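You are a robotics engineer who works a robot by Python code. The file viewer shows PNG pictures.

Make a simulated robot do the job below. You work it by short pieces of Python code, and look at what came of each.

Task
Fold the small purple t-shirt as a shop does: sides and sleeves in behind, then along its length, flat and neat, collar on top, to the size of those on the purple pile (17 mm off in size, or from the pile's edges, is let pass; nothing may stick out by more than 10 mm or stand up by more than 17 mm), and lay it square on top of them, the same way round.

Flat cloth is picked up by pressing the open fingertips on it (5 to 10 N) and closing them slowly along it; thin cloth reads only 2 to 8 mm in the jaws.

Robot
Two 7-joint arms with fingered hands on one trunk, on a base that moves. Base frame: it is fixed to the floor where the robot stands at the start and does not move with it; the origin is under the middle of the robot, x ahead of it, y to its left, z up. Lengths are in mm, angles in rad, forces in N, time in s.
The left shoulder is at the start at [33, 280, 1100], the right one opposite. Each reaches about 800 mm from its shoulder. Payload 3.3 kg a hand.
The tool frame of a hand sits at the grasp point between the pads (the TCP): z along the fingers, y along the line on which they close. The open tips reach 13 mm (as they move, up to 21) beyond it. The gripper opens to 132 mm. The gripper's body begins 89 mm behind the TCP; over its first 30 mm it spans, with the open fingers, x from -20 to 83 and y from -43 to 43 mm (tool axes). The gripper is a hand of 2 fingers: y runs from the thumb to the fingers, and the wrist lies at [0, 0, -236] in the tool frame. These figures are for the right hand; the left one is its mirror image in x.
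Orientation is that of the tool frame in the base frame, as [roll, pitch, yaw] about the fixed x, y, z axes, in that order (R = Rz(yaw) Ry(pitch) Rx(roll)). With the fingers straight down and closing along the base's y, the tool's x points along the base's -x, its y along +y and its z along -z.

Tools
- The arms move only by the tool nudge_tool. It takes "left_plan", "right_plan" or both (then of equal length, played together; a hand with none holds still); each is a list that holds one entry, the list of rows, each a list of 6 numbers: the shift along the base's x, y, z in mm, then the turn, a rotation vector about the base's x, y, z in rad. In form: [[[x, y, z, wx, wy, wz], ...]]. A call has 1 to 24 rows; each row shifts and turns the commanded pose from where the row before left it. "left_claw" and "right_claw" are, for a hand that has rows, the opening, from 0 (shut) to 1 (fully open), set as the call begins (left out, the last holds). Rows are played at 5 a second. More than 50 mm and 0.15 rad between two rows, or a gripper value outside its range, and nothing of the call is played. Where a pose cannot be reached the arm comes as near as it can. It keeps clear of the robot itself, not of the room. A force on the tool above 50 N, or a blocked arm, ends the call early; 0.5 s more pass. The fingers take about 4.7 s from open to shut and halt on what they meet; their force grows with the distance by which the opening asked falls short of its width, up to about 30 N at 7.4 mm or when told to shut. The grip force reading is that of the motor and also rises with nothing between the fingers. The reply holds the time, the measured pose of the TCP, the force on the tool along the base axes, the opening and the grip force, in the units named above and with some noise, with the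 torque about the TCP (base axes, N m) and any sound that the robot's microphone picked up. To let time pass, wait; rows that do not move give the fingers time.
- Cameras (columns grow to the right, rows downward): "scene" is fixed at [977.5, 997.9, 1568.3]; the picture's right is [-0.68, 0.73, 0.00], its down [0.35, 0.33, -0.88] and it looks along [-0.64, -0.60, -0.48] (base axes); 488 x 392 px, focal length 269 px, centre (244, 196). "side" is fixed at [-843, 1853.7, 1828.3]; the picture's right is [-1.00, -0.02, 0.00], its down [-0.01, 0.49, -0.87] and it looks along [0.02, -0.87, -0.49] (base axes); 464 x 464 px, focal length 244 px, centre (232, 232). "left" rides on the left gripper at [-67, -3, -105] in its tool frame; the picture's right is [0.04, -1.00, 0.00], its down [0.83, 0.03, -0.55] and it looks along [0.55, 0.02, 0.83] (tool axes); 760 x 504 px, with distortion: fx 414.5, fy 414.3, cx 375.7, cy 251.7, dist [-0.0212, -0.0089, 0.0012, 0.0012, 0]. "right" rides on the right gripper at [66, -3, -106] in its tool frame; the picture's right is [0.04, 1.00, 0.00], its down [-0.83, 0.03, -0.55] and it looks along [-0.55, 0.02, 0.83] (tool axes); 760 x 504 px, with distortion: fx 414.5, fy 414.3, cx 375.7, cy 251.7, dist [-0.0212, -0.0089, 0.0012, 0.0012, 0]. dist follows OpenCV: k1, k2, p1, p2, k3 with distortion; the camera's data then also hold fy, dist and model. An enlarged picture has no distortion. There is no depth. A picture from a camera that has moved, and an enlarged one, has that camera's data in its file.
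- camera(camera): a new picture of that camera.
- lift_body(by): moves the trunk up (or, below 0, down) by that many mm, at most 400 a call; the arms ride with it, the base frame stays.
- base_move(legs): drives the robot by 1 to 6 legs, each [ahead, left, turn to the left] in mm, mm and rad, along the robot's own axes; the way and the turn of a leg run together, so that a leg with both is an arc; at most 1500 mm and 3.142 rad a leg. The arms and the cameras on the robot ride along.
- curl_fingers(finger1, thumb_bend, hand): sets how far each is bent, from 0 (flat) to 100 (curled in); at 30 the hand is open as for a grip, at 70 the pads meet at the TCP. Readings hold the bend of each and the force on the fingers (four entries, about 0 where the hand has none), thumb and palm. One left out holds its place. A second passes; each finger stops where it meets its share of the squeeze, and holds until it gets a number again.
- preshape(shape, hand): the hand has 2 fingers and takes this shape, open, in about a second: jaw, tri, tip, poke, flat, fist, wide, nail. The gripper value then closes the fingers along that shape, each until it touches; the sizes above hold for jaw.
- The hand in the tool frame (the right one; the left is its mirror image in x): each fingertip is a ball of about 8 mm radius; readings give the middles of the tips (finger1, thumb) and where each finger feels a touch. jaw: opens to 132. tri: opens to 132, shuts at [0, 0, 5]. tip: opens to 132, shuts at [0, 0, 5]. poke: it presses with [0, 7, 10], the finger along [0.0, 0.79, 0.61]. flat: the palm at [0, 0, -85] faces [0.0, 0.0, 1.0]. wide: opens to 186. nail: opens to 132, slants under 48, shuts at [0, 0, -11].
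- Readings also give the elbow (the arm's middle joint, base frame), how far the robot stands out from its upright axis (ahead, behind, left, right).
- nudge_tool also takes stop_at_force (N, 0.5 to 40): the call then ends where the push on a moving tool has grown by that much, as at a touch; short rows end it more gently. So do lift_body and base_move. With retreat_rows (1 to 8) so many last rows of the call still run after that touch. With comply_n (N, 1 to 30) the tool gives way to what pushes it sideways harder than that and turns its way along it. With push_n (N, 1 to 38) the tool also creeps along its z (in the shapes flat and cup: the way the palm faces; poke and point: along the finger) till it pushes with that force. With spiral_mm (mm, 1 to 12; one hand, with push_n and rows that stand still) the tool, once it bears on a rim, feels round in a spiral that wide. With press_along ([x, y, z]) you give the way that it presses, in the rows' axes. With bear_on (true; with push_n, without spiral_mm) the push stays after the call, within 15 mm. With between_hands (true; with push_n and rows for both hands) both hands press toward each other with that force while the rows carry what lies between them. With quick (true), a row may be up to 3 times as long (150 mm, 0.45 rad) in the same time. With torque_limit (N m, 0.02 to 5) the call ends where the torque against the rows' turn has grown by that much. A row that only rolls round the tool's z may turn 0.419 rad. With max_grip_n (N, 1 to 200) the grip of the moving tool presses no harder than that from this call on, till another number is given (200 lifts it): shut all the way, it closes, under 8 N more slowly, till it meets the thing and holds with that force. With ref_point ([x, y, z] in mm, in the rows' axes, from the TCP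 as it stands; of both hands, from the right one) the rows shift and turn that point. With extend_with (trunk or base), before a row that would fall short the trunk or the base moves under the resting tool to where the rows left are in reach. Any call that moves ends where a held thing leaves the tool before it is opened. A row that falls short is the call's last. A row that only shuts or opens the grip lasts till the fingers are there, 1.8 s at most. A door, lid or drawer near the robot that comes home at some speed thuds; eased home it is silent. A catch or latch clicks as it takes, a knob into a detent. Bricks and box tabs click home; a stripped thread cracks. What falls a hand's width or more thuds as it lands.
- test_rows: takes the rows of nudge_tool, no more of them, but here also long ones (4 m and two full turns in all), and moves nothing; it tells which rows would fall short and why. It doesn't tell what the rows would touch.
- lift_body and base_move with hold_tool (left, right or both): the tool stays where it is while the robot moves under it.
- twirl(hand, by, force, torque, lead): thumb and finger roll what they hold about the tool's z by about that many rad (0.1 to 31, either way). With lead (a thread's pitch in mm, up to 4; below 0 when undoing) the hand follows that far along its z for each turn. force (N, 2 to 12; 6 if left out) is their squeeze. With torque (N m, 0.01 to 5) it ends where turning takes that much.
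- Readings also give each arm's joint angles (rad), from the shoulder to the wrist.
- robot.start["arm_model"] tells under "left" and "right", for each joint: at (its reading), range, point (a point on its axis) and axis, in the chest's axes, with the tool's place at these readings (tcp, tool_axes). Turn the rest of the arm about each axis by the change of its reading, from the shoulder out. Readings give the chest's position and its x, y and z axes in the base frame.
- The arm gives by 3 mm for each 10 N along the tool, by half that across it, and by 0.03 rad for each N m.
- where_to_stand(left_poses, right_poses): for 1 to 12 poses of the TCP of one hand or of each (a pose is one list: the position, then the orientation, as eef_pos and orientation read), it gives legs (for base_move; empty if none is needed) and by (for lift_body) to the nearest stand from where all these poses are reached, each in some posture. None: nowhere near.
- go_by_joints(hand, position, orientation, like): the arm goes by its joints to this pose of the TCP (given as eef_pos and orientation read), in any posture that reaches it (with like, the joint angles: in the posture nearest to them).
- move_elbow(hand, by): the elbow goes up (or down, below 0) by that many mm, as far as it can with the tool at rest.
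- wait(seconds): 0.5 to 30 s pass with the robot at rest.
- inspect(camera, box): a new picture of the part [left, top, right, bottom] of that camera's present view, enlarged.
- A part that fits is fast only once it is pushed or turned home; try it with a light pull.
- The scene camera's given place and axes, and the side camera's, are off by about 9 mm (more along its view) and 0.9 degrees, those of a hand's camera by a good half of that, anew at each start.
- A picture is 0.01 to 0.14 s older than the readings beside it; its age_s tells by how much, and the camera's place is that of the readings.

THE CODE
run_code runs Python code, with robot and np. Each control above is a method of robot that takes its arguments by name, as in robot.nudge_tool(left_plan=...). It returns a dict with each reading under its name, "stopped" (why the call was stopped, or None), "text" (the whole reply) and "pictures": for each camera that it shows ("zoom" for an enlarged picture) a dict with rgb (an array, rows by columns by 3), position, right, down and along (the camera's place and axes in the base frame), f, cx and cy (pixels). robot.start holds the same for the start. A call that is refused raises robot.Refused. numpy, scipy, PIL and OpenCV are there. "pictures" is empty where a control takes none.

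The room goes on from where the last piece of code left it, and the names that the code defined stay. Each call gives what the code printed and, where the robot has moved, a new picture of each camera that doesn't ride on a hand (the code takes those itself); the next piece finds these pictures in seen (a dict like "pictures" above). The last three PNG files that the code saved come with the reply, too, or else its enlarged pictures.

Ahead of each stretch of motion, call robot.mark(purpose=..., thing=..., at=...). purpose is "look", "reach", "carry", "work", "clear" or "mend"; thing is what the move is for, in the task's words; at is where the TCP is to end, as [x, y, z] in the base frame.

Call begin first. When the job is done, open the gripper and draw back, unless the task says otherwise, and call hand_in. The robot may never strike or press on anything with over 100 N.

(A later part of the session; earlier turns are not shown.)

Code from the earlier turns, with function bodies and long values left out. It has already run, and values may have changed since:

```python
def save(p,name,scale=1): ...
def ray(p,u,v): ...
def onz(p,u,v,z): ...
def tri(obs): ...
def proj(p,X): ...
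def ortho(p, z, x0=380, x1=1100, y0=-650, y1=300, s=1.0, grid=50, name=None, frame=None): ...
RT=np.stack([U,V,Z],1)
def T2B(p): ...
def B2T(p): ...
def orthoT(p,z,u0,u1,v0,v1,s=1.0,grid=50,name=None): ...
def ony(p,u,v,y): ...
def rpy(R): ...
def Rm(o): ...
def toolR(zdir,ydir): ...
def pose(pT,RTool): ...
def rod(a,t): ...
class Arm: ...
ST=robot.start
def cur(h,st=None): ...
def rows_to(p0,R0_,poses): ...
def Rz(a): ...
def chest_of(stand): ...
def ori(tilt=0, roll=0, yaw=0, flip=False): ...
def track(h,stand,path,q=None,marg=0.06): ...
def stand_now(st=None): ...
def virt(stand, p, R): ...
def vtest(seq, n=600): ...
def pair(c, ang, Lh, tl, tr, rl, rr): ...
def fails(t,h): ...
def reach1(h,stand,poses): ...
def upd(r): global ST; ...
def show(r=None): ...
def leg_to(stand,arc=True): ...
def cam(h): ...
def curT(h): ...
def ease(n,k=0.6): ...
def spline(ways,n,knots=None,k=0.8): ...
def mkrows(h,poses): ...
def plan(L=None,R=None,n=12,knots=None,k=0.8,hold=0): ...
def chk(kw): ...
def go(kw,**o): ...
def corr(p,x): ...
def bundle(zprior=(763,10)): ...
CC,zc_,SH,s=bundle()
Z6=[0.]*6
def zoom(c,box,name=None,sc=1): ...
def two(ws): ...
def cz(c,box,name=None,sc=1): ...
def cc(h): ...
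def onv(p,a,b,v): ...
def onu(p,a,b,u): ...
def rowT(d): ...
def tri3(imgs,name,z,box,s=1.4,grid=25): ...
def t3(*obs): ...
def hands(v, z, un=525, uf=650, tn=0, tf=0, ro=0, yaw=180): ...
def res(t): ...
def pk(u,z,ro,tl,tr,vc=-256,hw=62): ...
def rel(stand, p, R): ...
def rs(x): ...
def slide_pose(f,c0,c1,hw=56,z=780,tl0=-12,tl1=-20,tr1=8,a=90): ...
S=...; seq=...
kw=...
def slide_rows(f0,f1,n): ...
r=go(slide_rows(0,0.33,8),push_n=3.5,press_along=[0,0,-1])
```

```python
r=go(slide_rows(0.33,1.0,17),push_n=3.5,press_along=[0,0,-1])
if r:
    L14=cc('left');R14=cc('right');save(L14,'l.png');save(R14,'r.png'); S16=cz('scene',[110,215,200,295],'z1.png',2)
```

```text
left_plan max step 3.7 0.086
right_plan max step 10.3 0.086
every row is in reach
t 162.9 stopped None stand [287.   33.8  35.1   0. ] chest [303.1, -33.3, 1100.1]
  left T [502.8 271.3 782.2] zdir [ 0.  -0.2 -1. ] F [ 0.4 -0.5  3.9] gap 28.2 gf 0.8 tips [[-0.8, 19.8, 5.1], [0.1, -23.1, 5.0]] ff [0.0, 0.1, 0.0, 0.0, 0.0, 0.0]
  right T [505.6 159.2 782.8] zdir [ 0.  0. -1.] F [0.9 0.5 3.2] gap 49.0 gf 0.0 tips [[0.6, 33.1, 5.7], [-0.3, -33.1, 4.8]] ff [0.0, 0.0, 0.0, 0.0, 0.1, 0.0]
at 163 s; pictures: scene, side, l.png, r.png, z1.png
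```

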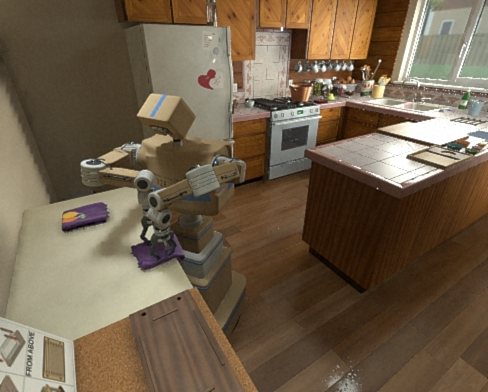

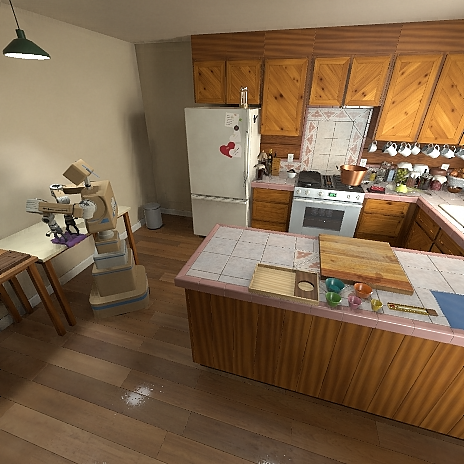

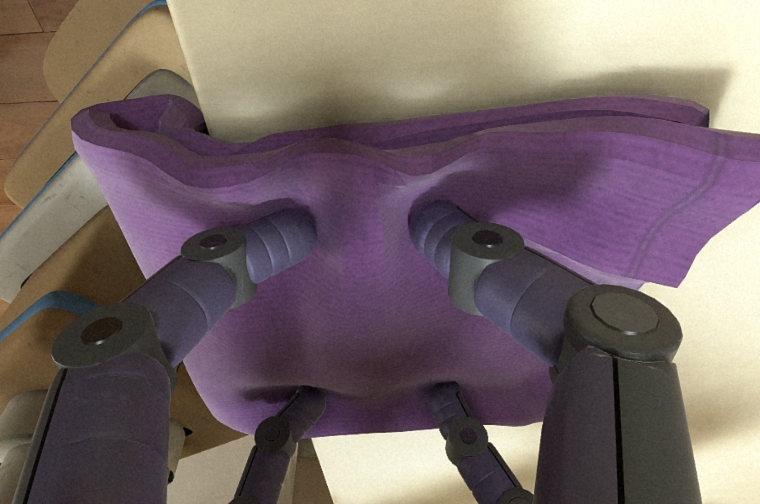

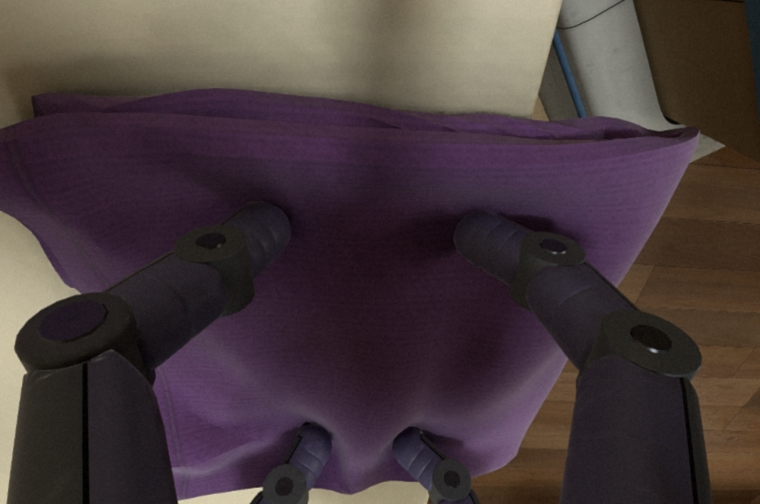

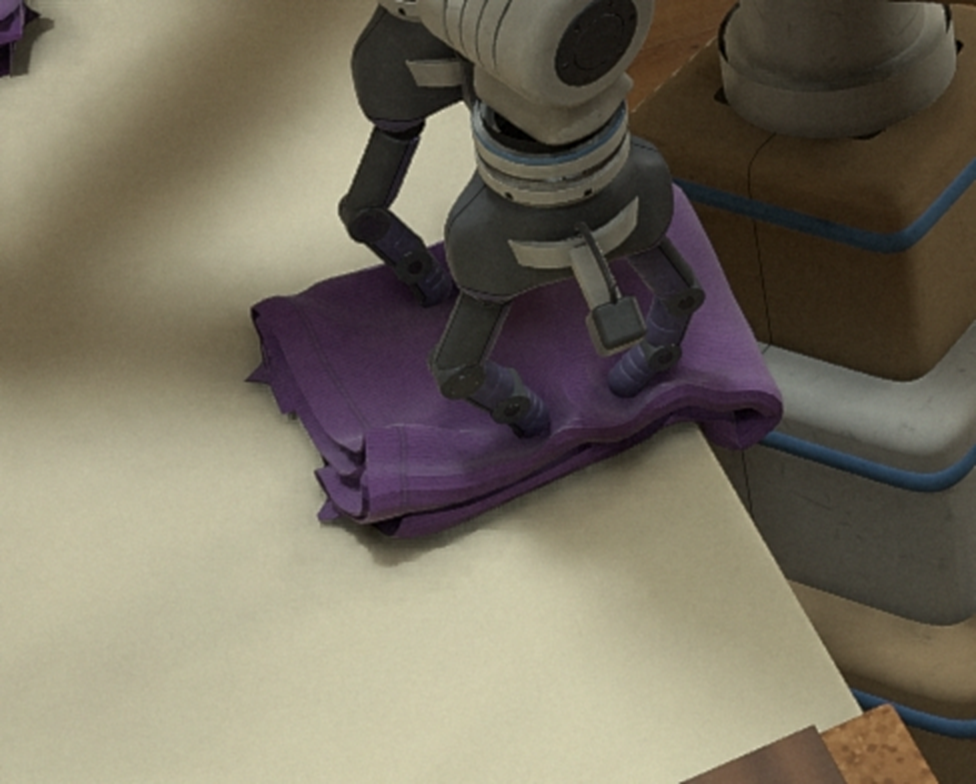

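```python
robot.mark(purpose='mend',thing='small purple t-shirt',at=[float(x) for x in T2B([503,271,783])])
r=upd(robot.nudge_tool(left_plan=[[Z6]*6],left_claw=50/132)); show(r)
L14=cc('left');R14=cc('right');save(L14,'l.png');save(R14,'r.png'); S16=cz('scene',[110,215,200,295],'z1.png',2)
```

```text
t 165.4 stopped None stand [287.   33.8  35.1   0. ] chest [303.0, -33.2, 1100.1]
  left T [502.7 271.  781.8] zdir [ 0.  -0.2 -1. ] F [-0.2 -0.6  2.5] gap 21.7 gf 1.1 tips [[0.1, 14.1, 3.4], [-0.1, -17.1, 2.6]] ff [0.1, 0.1, 0.0, 0.1, 0.0, 0.0]
  right T [505.3 159.2 782.9] zdir [ 0.  0. -1.] F [0.4 0.3 3.4] gap 47.4 gf 0.1 tips [[-1.2, 32.0, 5.0], [-0.4, -32.4, 5.3]] ff [0.0, 0.0, 0.0, 0.0, 0.0, 0.0]
at 166 s; pictures: scene, side, l.png, r.png, z1.png
```

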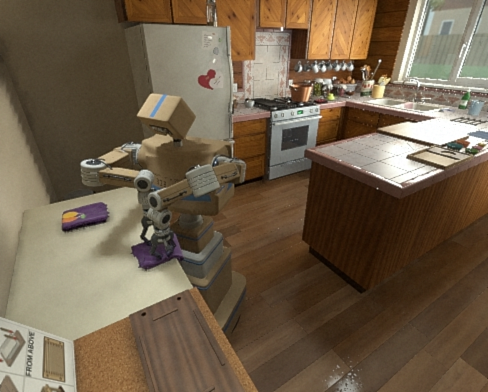

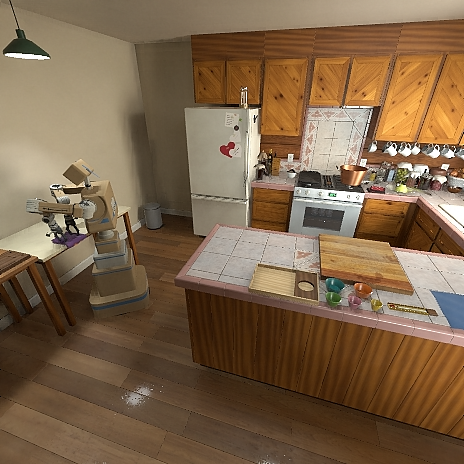

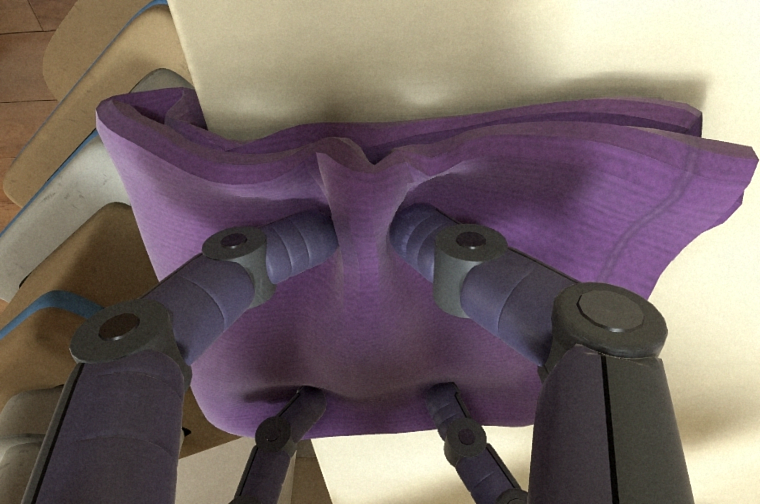

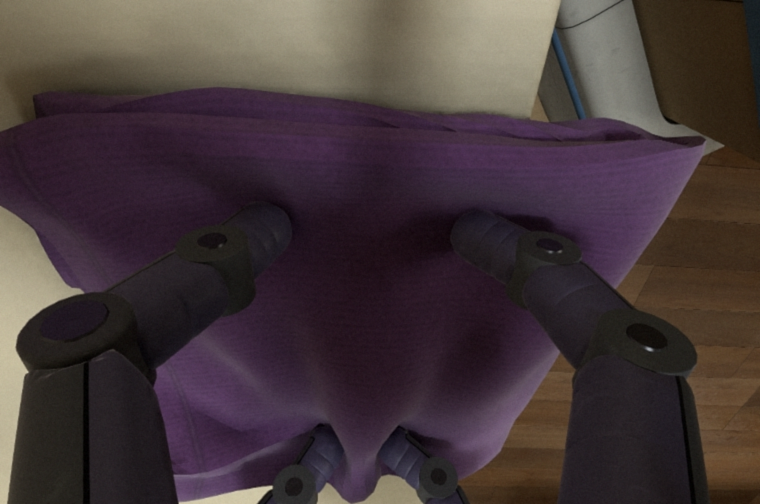

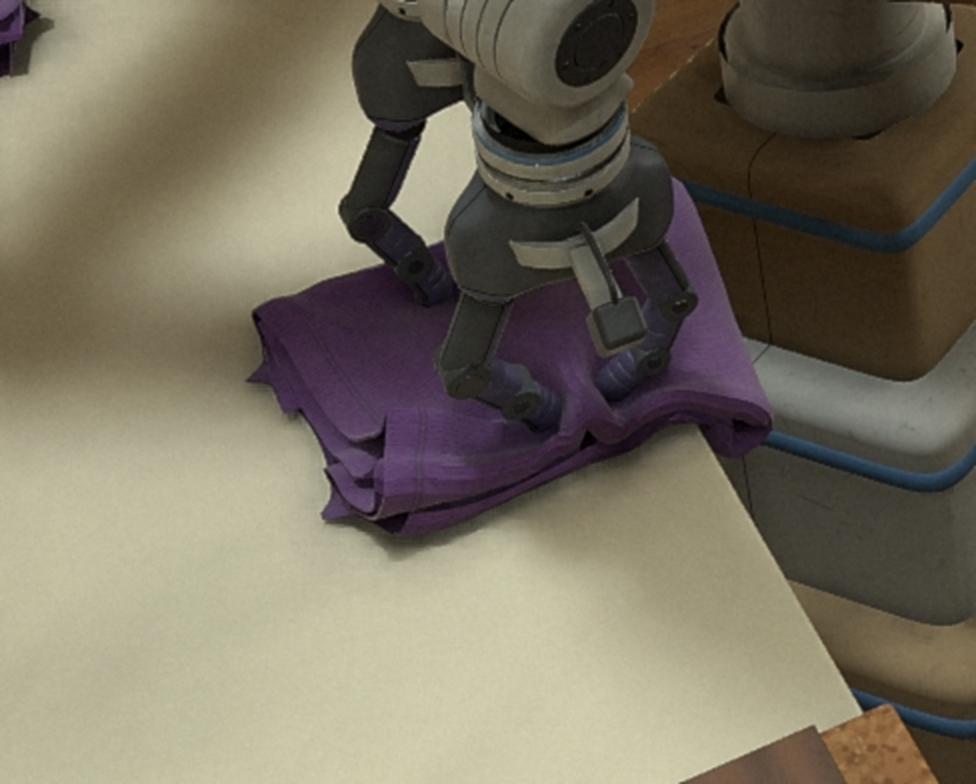

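```python
r=upd(robot.nudge_tool(left_plan=[[Z6]*7],left_claw=56/132)); show(r)
L14=cc('left');R14=cc('right');save(L14,'l.png');save(R14,'r.png'); S16=cz('scene',[110,215,200,295],'z1.png',2)
```

```text
t 168.1 stopped None stand [287.   33.8  35.1   0. ] chest [303.0, -33.3, 1100.1]
  left T [502.8 271.1 781.8] zdir [ 0.  -0.2 -1. ] F [-0.2 -0.7  2.5] gap 18.0 gf 0.9 tips [[0.0, 12.1, 4.9], [0.2, -16.7, 3.4]] ff [0.1, 0.1, 0.1, 0.0, 0.0, 0.0]
  right T [505.2 159.2 782.9] zdir [ 0.  0. -1.] F [0.4 0.4 3.4] gap 47.4 gf 0.1 tips [[-1.2, 32.0, 5.0], [0.8, -33.3, 4.4]] ff [0.0, 0.1, 0.1, 0.1, 0.1, 0.0]
at 168 s; pictures: scene, side, l.png, r.png, z1.png
```

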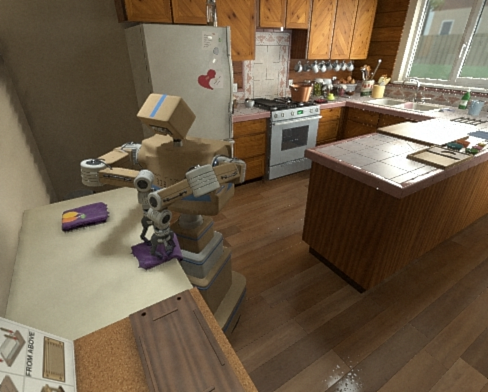

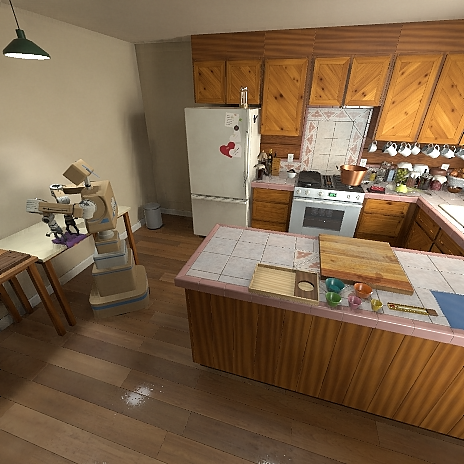

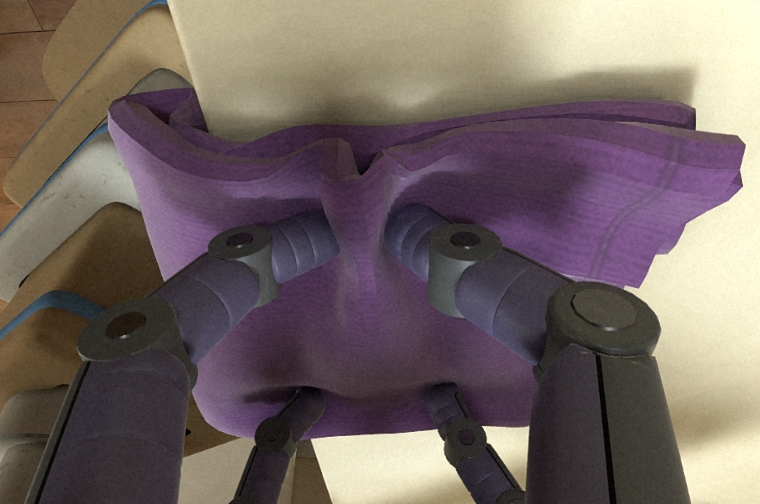

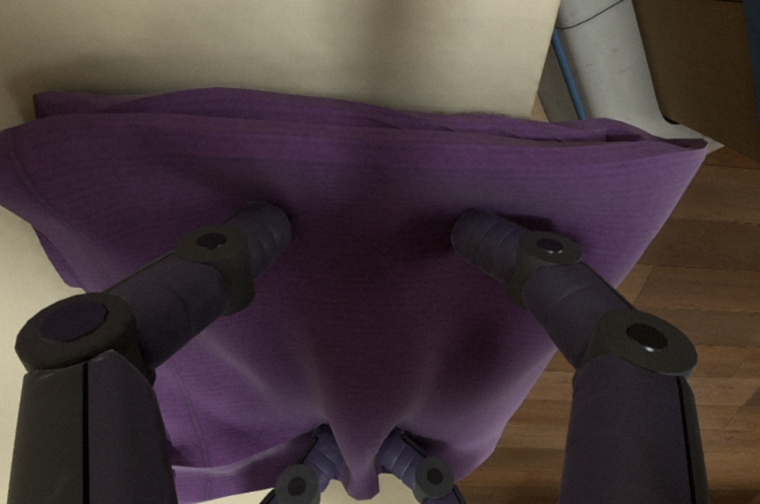

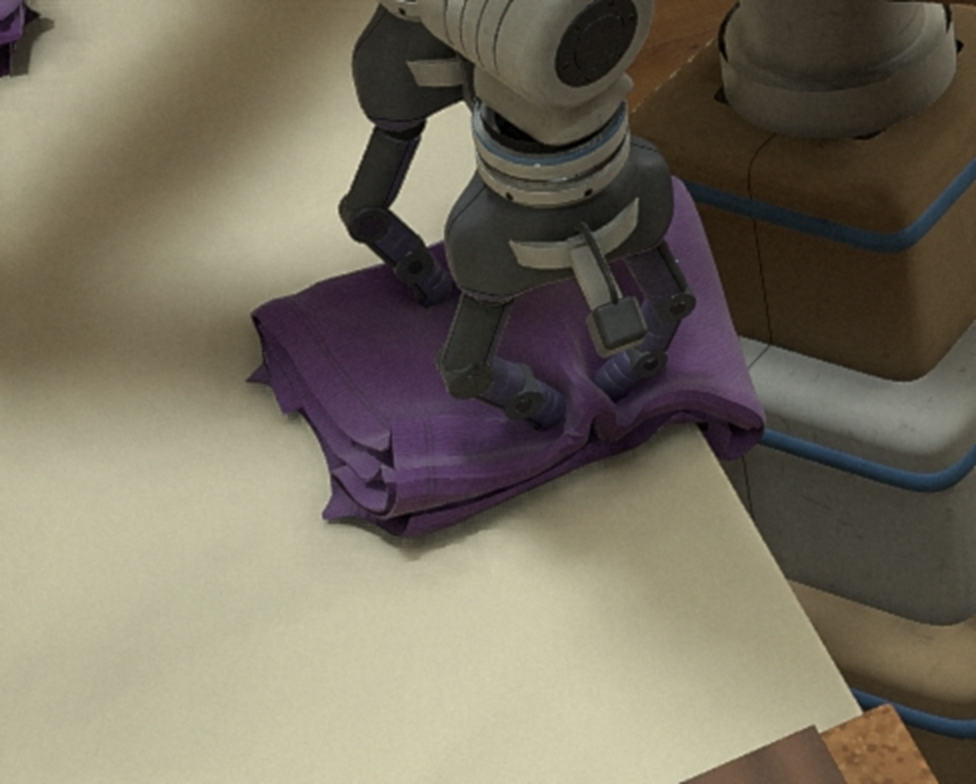

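```python
print(r['text']); print(ST['right_bend'])
b=float(np.mean(ST['right_bend']))-0.5
r=upd(robot.curl_fingers(finger1=b,thumb_bend=b,hand='left')); show(r); print(ST['left_bend'])
L14=cc('left');R14=cc('right');save(L14,'l.png');save(R14,'r.png'); S16=cz('scene',[110,215,200,295],'z1.png',2)
```

```text
time: 168.1
left_eef_pos: [555.8, 131.7, 781.8]
left_orientation: [-3.14, -0.211, -1.812]
left_force: [-0.4, -0.6, 2.5]
left_mean force: [-0.43, -0.63, 2.57]
left_torque: [0.14, -0.1, 0.02]
left_finger_gap: 18.0
left_gripper_force: 0.9
left_shape: jaw
left_bend: [68.0, 64.0]
left_finger forces: [0.1, 0.1, 0.1, 0.0, 0.0, 0.0]
left_fingertips: [[0.0, 12.1, 4.9], [0.2, -16.7, 3.4]]
left_joint angles: [1.967, 0.147, -2.096, 1.937, -0.819, 0.227, -0.382]
left_elbow: [479.0, 348.0, 1182.0]
right_eef_pos: [529.2, 23.0, 782.9]
right_orientation: [-3.14, 0.0, -1.812]
right_force: [0.5, 0.3, 3.4]
right_mean force: [0.34, 0.25, 3.11]
right_torque: [-0.08, -0.01, 0.02]
right_finger_gap: 47.4
right_gripper_force: 0.1
right_shape: jaw
right_bend: [55.0, 55.0]
right_finger forces: [0.0, 0.1, 0.1, 0.1, 0.1, 0.0]
right_fingertips: [[-1.2, 32.0, 5.0], [0.8, -33.3, 4.4]]
right_joint angles: [1.737, -0.15, -1.705, 1.955, -1.395, 0.037, 1.122]
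right_elbow: [655.0, -127.0, 1126.0]
left joints allow a turn about the tool's z of: [2.793, -3.491]
trunk travel left (down, up): [-382.0, 379.0]
robot x, y, heading: [286.0, -41.6, 0.35]
stands out: [390.0, 300.0, 370.0, 340.0]
chest position: [303.0, -33.3, 1100.1]
chest axes: [[0.9373, 0.3426, -0.0639], [-0.3434, 0.9392, -0.0004], [0.0599, 0.0224, 0.998]]
[55.0, 55.0]
t 169.3 stopped None stand [287.   33.8  35.1   0. ] chest [303.0, -33.3, 1100.1]
  left T [502.9 271.  782.1] zdir [ 0.  -0.2 -1. ] F [ 0.1 -0.8  3.5] gap 49.9 gf 0.1 tips [[0.3, 31.2, 5.6], [-0.2, -33.4, 3.8]] ff [0.0, 0.0, 0.0, 0.1, 0.1, 0.1]
  right T [505.3 159.2 782.8] zdir [ 0.  0. -1.] F [0.3 0.3 3.1] gap 48.0 gf 0.1 tips [[-1.2, 32.0, 5.0], [0.8, -33.3, 4.4]] ff [0.0, 0.1, 0.0, 0.1, 0.0, 0.0]
[56.0, 55.0]
at 170 s; pictures: scene, side, l.png, r.png, z1.png
```

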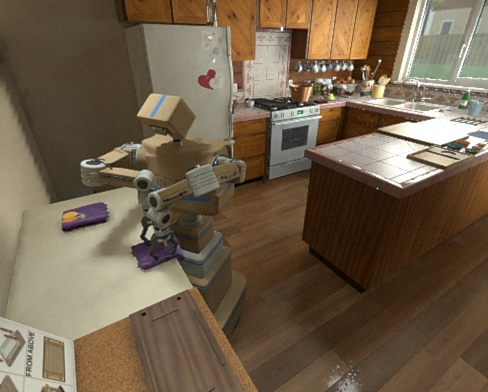

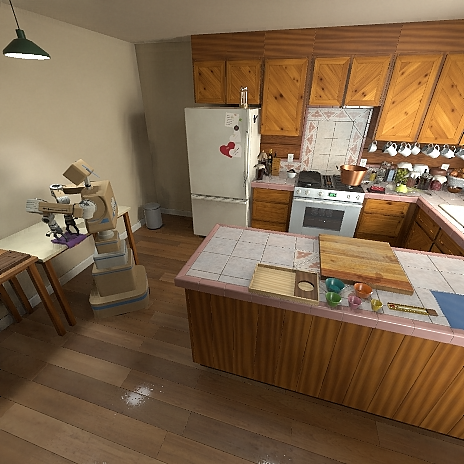

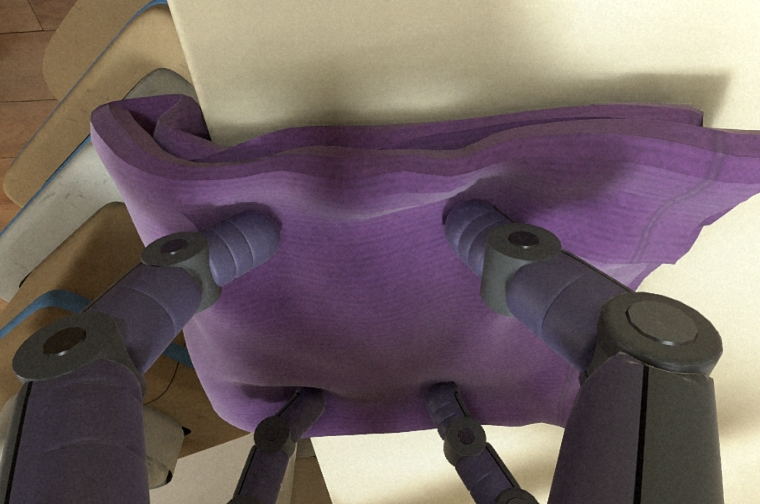

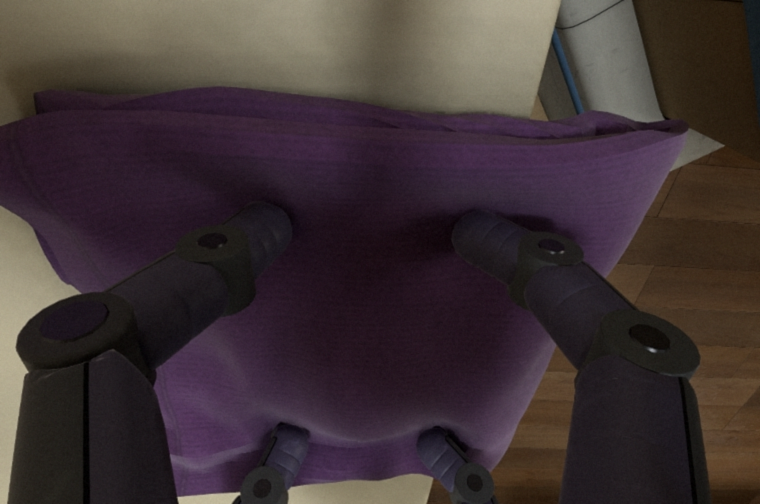

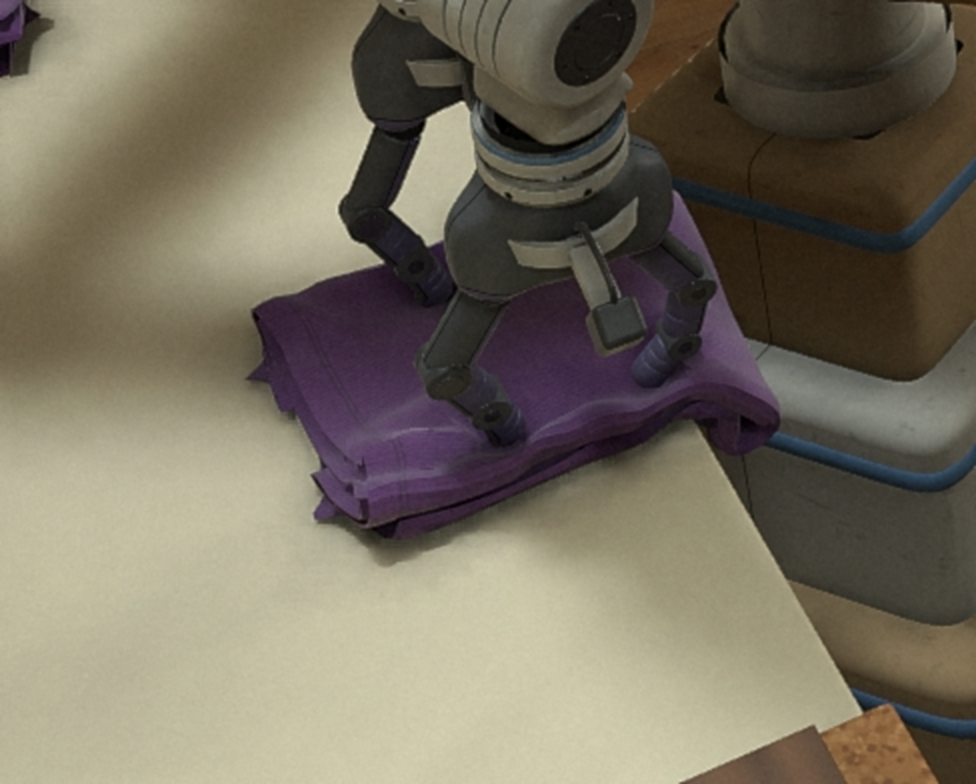

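```python
S4=(-65,215,0,0)
robot.mark(purpose='reach',thing='small purple t-shirt',at=[float(x) for x in T2B([432,273,760])])
hl,hr=pk(385,885,-62,32,32,215,62)
eL=rel(S4,*hl); eR=rel(S4,*hr); print(eL[0],eR[0])
kw=plan(L=[([504,272,825],ori(-13,0,92)),((np.array([504,272,860])+eL[0])/2,ori(-24,-28,110)),eL],R=[([506,160,825],ori(2,0,92)),((np.array([506,160,860])+eR[0])/2,ori(18,-28,110)),eR],n=17,knots=[0,0.2,0.6,1])
r=go(kw)
if r:
    r=upd(robot.base_move(legs=[leg_to(S4)])); show(r)
    L15=cc('left');R15=cc('right');save(L15,'l.png');save(R15,'r.png'); S17=cz('scene',[120,225,200,289],'z1.png',2)
```

```text
[619.8 343.  885. ] [691.  241.5 885. ]
left_plan max step 20.7 0.159
right_plan max step 29.0 0.184
every row is in reach
Traceback (most recent call last):
  File "code81", line 7, in <module>
    r=go(kw)
  File "code16", line 29, in go
    r=upd(robot.nudge_tool(**kw,**o)); show(r); return r
          ~~~~~~~~~~~~~~~~^^^^^^^^^^
Refused: row 8 steps farther than a row can; nothing moved
at 170 s; pictures: scene, side
```

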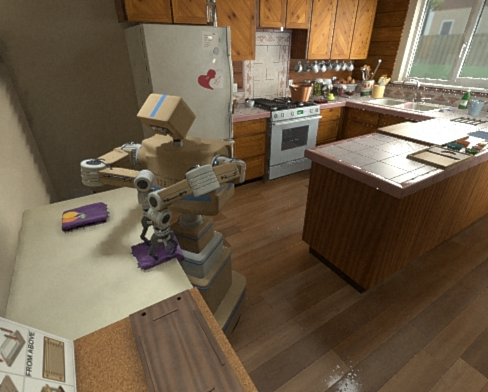

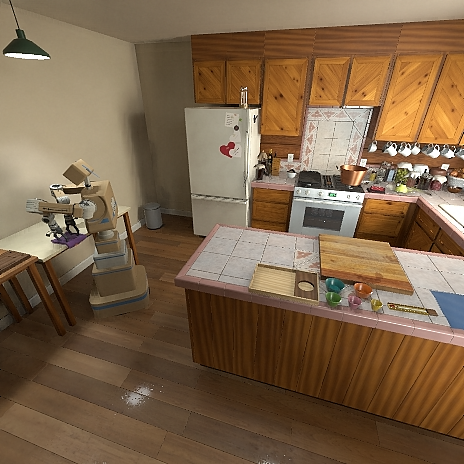

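```python
kw=plan(L=[([504,272,825],ori(-13,0,92)),((np.array([504,272,860])+eL[0])/2,ori(-24,-28,110)),eL],R=[([506,160,825],ori(2,0,92)),((np.array([506,160,860])+eR[0])/2,ori(18,-28,110)),eR],n=22,knots=[0,0.17,0.58,1],k=0.7)
r=go(kw)
if r:
    r=upd(robot.base_move(legs=[leg_to(S4)])); show(r)
    L15=cc('left');R15=cc('right');save(L15,'l.png');save(R15,'r.png'); S17=cz('scene',[120,225,200,289],'z1.png',2)
```

```text
left_plan max step 14.9 0.117
right_plan max step 21.2 0.133
every row is in reach
t 170.7 stopped stopped in row 4 (left hand): the held thing left the tool; the commanded pose is now the measured one stand [286.9  33.8  35.1   0. ] chest [302.9, -33.2, 1099.5]
  left T [502.4 271.8 809.1] zdir [ 0.  -0.2 -1. ] F [-0.3 -1.   0.6] gap 53.6 gf 0.1 tips [[0.5, 33.5, 4.7], [0.3, -34.2, 4.9]] ff [0.0, 0.0, 0.1, 0.0, 0.1, 0.1]
  right T [504.9 158.9 809.2] zdir [ 0.  0. -1.] F [-0.6  0.3 -0.7] gap 48.7 gf 0.1 tips [[-0.8, 33.2, 5.2], [0.8, -33.3, 4.4]] ff [0.0, 0.0, 0.0, 0.0, 0.0, 0.1]
t 173.4 stopped None stand [-64.4 220.4  -0.1   0. ] chest [10.4, 224.8, 1099.7]
  left T [246.5 289.  808.8] zdir [-0.1 -0.2 -1. ] F [-0.9 -0.4  0.4] gap 53.6 gf 0.0 tips [[0.5, 33.5, 4.7], [0.3, -34.2, 4.9]] ff [0.1, 0.0, 0.0, 0.0, 0.0, 0.0]
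  right T [183.7 195.2 808.8] zdir [ 0.  0. -1.] F [-0.2  0.1 -0.2] gap 48.7 gf 0.1 tips [[-0.8, 33.2, 5.2], [0.8, -33.3, 4.4]] ff [0.0, 0.0, 0.0, 0.0, 0.1, 0.1]
at 173 s; pictures: scene, side, l.png, r.png, z1.png
```

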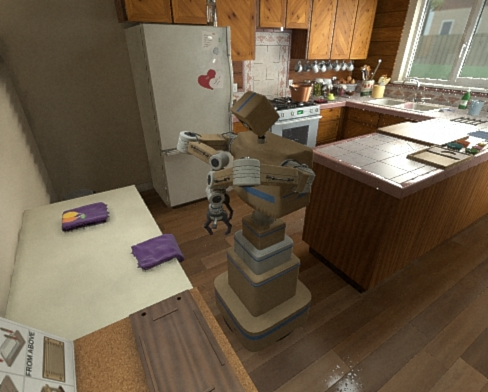

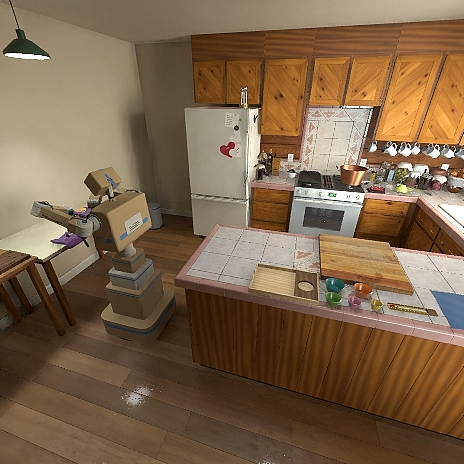

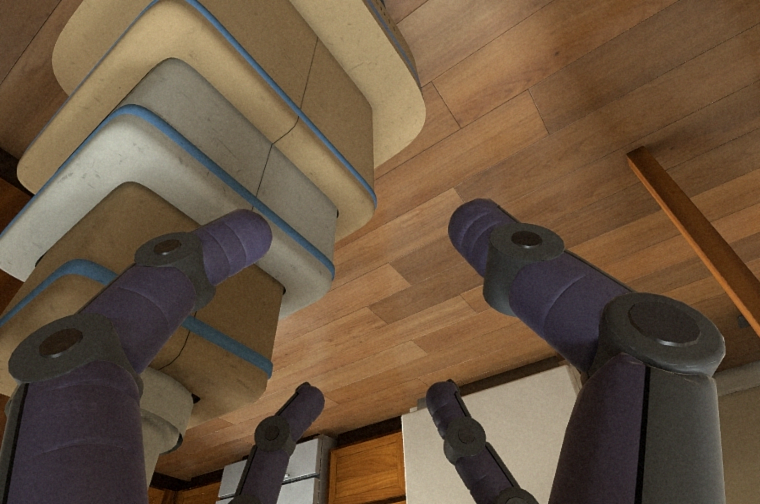

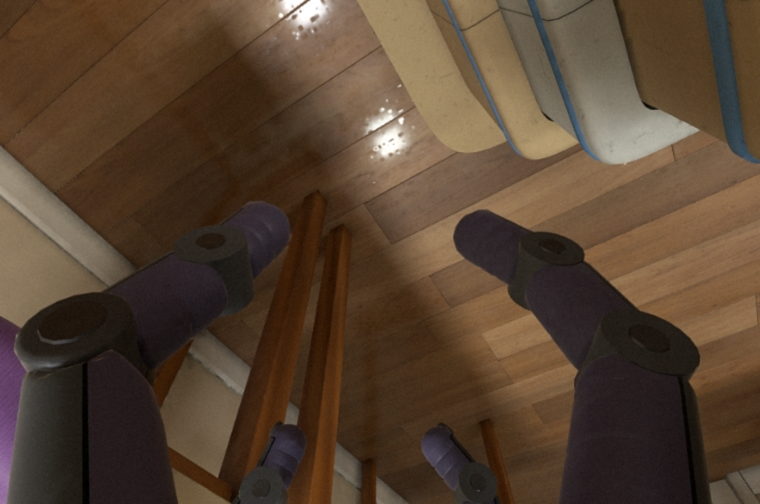

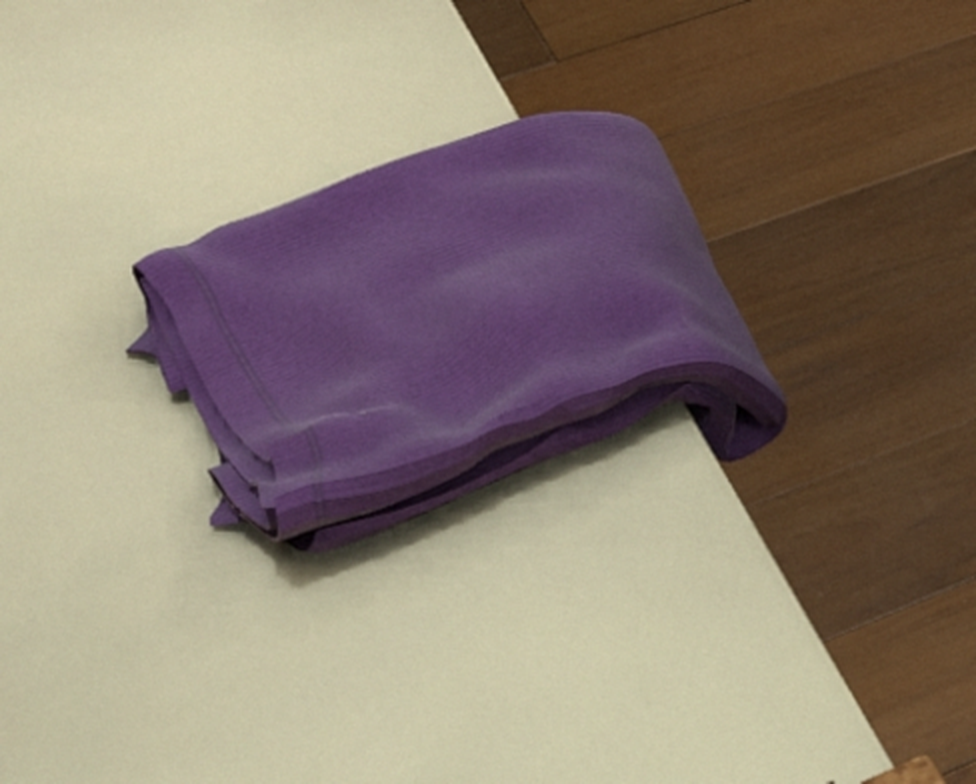

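```python
print(ST.keys())
print(stand_now())
```

```text
dict_keys(['stopped', 'text', 'time', 'left_eef_pos', 'left_orientation', 'left_force', 'left_torque', 'left_finger_gap', 'left_gripper_force', 'left_shape', 'left_bend', 'left_finger forces', 'left_fingertips', 'left_joint angles', 'left_elbow', 'right_eef_pos', 'right_orientation', 'right_force', 'right_torque', 'right_finger_gap', 'right_gripper_force', 'right_shape', 'right_bend', 'right_finger forces', 'right_fingertips', 'right_joint angles', 'right_elbow', 'trunk travel left (down, up)', 'robot x, y, heading', 'stands out', 'chest position', 'chest axes', 'pictures', 'arm_model', "left joints allow a turn about the tool's z of", "right joints allow a turn about the tool's z of", 'left_mean force', 'left_touch', 'right_mean force', 'right_touch', 'stopped in row 4 (left hand)'])
(np.float64(-64.44766705224191), np.float64(220.43071068143698), np.float64(-0.12608579145373508), 0)
at 173 s; pictures: none, as the robot has not moved
```

```python
show()
ps=cz('scene',[120,225,200,289],'a.png',2)
pl=cc('left'); save(pl,'b.png'); pr=cc('right'); save(pr,'c.png')
print(ST['left_joint angles'],ST['right_joint angles'],ST['left_elbow'],ST['right_elbow'])
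print(ST['trunk travel left (down, up)'], ST['chest axes'])
```

```text
t 173.4 stopped None stand [-64.4 220.4  -0.1   0. ] chest [10.4, 224.8, 1099.7]
  left T [246.5 289.  808.8] zdir [-0.1 -0.2 -1. ] F [-0.9 -0.4  0.4] gap 53.6 gf 0.0 tips [[0.5, 33.5, 4.7], [0.3, -34.2, 4.9]] ff [0.1, 0.0, 0.0, 0.0, 0.0, 0.0]
  right T [183.7 195.2 808.8] zdir [ 0.  0. -1.] F [-0.2  0.1 -0.2] gap 48.7 gf 0.1 tips [[-0.8, 33.2, 5.2], [0.8, -33.3, 4.4]] ff [0.0, 0.0, 0.0, 0.0, 0.1, 0.1]
[2.033, 0.166, -2.056, 1.958, -0.843, 0.293, -0.36] [1.883, -0.138, -1.724, 2.011, -1.292, 0.133, 1.171] [367.0, 444.0, 1201.0] [238.0, -56.0, 1166.0]
[-382.0, 379.0] [[0.9644, -0.2565, -0.0647], [0.2571, 0.9664, 0.0001], [0.0625, -0.0167, 0.9979]]
at 173 s; pictures: a.png, b.png, c.png
```

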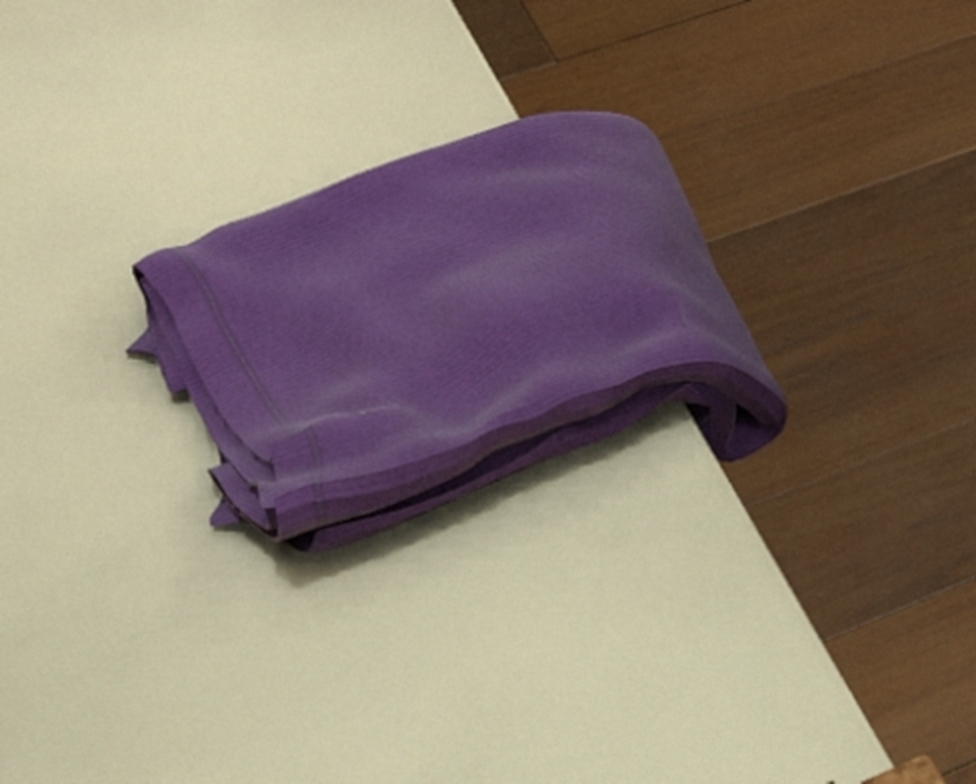

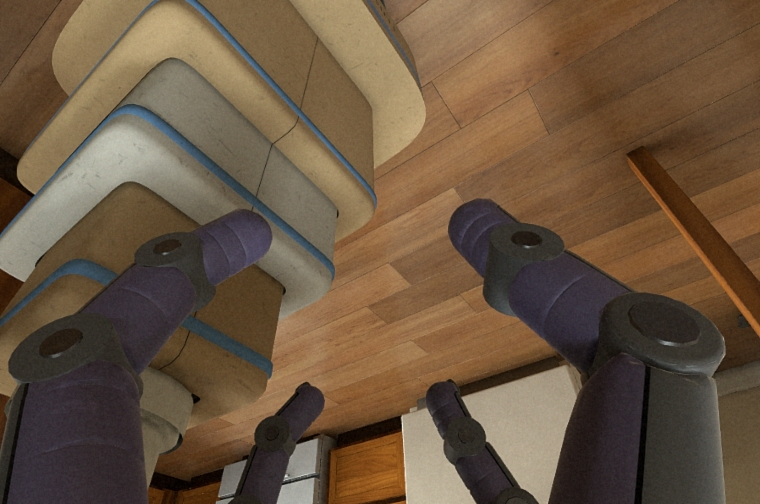

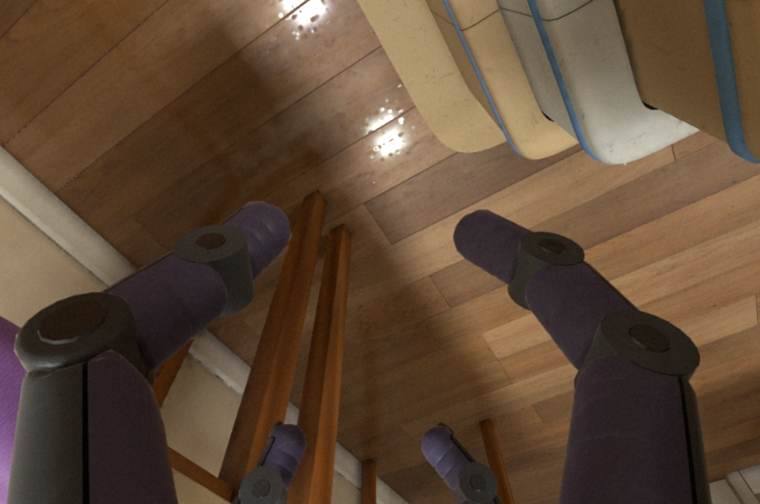

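```python
for v in (295,305):
    print(v,[ (n,onv(ps,x/2,y/2,v).round(0).tolist()) for n,(x,y) in dict(crest=(787,412),c2=(775,440),low=(735,461),low2=(716,450),inner=(692,408),top=(700,362),top2=(750,372),mid=(500,420),bot=(500,487)).items()])
psd=cz('side',[105,215,165,275],'a.png',2)
print(proj(corr(cam('side'),CC['side']),[T2B([420,300,740]),T2B([420,130,740]),T2B([620,300,765])]))
```

```text
295 [('crest', [425.0, 295.0, 747.0]), ('c2', [431.0, 295.0, 736.0]), ('low', [447.0, 295.0, 733.0]), ('low2', [453.0, 295.0, 742.0]), ('inner', [459.0, 295.0, 764.0]), ('top', [454.0, 295.0, 783.0]), ('top2', [437.0, 295.0, 771.0]), ('mid', [525.0, 295.0, 790.0]), ('bot', [529.0, 295.0, 761.0])]
305 [('crest', [428.0, 305.0, 756.0]), ('c2', [434.0, 305.0, 745.0]), ('low', [449.0, 305.0, 742.0]), ('low2', [455.0, 305.0, 751.0]), ('inner', [461.0, 305.0, 773.0]), ('top', [456.0, 305.0, 792.0]), ('top2', [439.0, 305.0, 780.0]), ('mid', [526.0, 305.0, 798.0]), ('bot', [531.0, 305.0, 770.0])]
[[ 70.4 248.7]
 [ 86.4 238.6]
 [ 49.9 242.5]]
at 173 s; pictures: a.png
```

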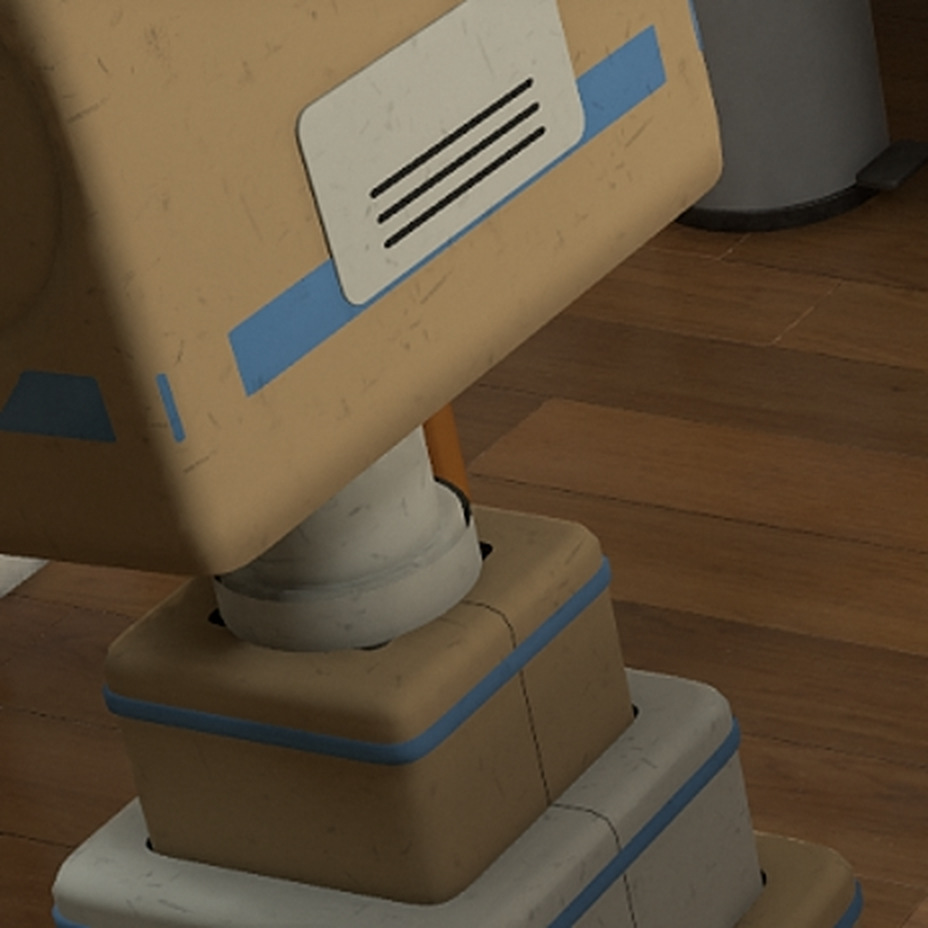

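```python
psd=cz('side',[42,218,92,268],'a.png',2)
```

```text
at 173 s; pictures: a.png
```

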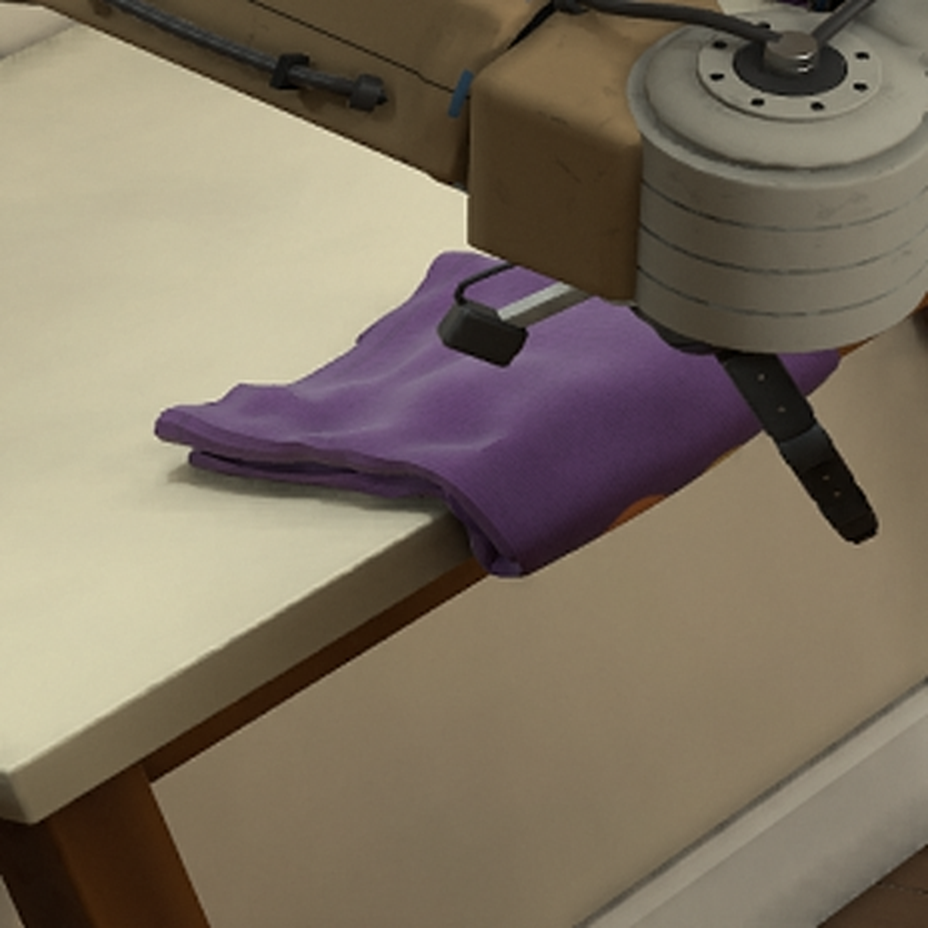

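```python
print('low',t3((ps,735/2,461/2),(psd,492/2,572/2)))
print('crest',t3((ps,787/2,412/2),(psd,522/2,570/2)))
print('top',t3((ps,700/2,362/2),(psd,435/2,475/2)))
print('hem corner',t3((ps,278/2,505/2),(psd,158/2,425/2)))
print('tbl edge', onv(psd,450/2,513/2,305), B2T(onz(psd,450/2,513/2,761)), B2T(onz(psd,450/2,548/2,731)), onu(psd,470/2,560/2,460))
for (x,y) in [(520,577),(570,552),(610,528),(640,497),(665,498),(700,475),(740,448),(800,405),(838,362)]:
    print((x,y),onu(psd,x/2,y/2,425).round(0),onu(psd,x/2,y/2,435).round(0))
for (x,y) in [(787,412),(760,355),(730,290),(700,225),(670,165),(640,120),(600,112)]:
    print((x,y),B2T(onz(ps,x/2,y/2,750)).round(0),B2T(onz(ps,x/2,y/2,760)).round(0))
```

```text
low (array([446.5, 295.2, 732.1]), [1.1, 1.1])
crest (array([424.7, 295.7, 741.3]), [4.5, 4.5])
top (array([454.3, 298.1, 783.6]), [1.8, 1.8])
hem corner (array([600.3, 301.7, 788.8]), [3.6, 3.6])
tbl edge [445.9 305.  767.6] [456.7 297.1 761. ] [481.2 284.9 731. ] [460.  293.6 733.8]
(520, 577) [425. 300. 735.] [435. 293. 729.]
(570, 552) [425. 275. 733.] [435. 267. 726.]
(610, 528) [425. 253. 732.] [435. 245. 726.]
(640, 497) [425. 234. 737.] [435. 226. 731.]
(665, 498) [425. 223. 730.] [435. 215. 724.]
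(700, 475) [425. 202. 730.] [435. 194. 724.]
(740, 448) [425. 179. 731.] [435. 171. 725.]
(800, 405) [425. 142. 734.] [435. 134. 727.]
(838, 362) [425. 115. 742.] [435. 107. 736.]
(787, 412) [426. 299. 750.] [429. 310. 760.]
(760, 355) [424. 264. 750.] [427. 275. 760.]
(730, 290) [420. 222. 750.] [423. 234. 760.]
(700, 225) [416. 178. 750.] [420. 191. 760.]
(670, 165) [414. 135. 750.] [417. 148. 760.]
(640, 120) [414. 100. 750.] [417. 113. 760.]
(600, 112) [426.  86. 750.] [430.  99. 760.]
at 173 s; pictures: none, as the robot has not moved
```

```python
S0=stand_now()
for ro in (-80,-90,-100,-110,-120):
  for tl in (25,32,40):
    seq=[(S0,)+pk(300,790,-45,tl*0.6,tl*0.6,215,75),(S0,)+pk(385,752,ro,tl,tl,213,60),(S0,)+pk(440,752,ro,tl,tl,213,58),(S0,)+pk(435,770,ro,tl,tl,213,58),(S0,)+pk(445,880,-55,tl,tl,213,58),(S0,)+pk(450,1020,-10,tl,tl,213,58)]
    print(ro,tl,res(vtest(seq)))
print(ori(-32,-90,90).round(2), ori(32,-90,90).round(2), curT('left')[1].round(2), curT('right')[1].round(2))
```

```text
-80 25 L[2, 3, 4, 5, 6]R[1, 2, 3, 4, 5]
-80 32 L[2, 3, 4, 5, 6]R[2, 3, 4, 5, 6]
-80 40 L[2, 3]R[2, 3]
-90 25 L[2, 3, 4, 5]R[1, 2, 3, 4, 5]
-90 32 L[2, 3, 4, 5, 6]R[2, 3, 4, 5, 6]
-90 40 L[2, 3]R[2, 3, 4, 5]
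-100 25 L[2, 3, 4, 5, 6]R[1, 2, 3, 4, 5]
-100 32 L[2, 3, 4, 5, 6]R[2, 3, 4, 5, 6]
-100 40 L[2, 3, 4, 5]R[2, 3, 4, 5]
-110 25 L[2, 3, 4, 5, 6]R[1, 2, 3, 4, 5]
-110 32 L[2, 3, 4, 5, 6]R[2, 3, 4, 5, 6]
-110 40 L[2]R[2, 3, 4, 5]
-120 25 L[2, 3, 4, 5]R[1, 2, 3, 4, 5]
-120 32 L[2, 3, 4, 5, 6]R[2, 3, 4, 5, 6]
-120 40 L[2, 3, 4, 5, 6]R[2, 3, 4, 5, 6]
[[-0.5 -0.   0.8]
 [-0.8  0.  -0.5]
 [ 0.  -1.  -0. ]] [[ 0.5 -0.   0.8]
 [-0.8  0.   0.5]
 [-0.  -1.  -0. ]] [[-0.5 -0.8 -0.1]
 [-0.8  0.6 -0.2]
 [ 0.2 -0.  -1. ]] [[-0.6 -0.8  0. ]
 [-0.8  0.6  0. ]
 [-0.   0.  -1. ]]
at 173 s; pictures: scene, side
```

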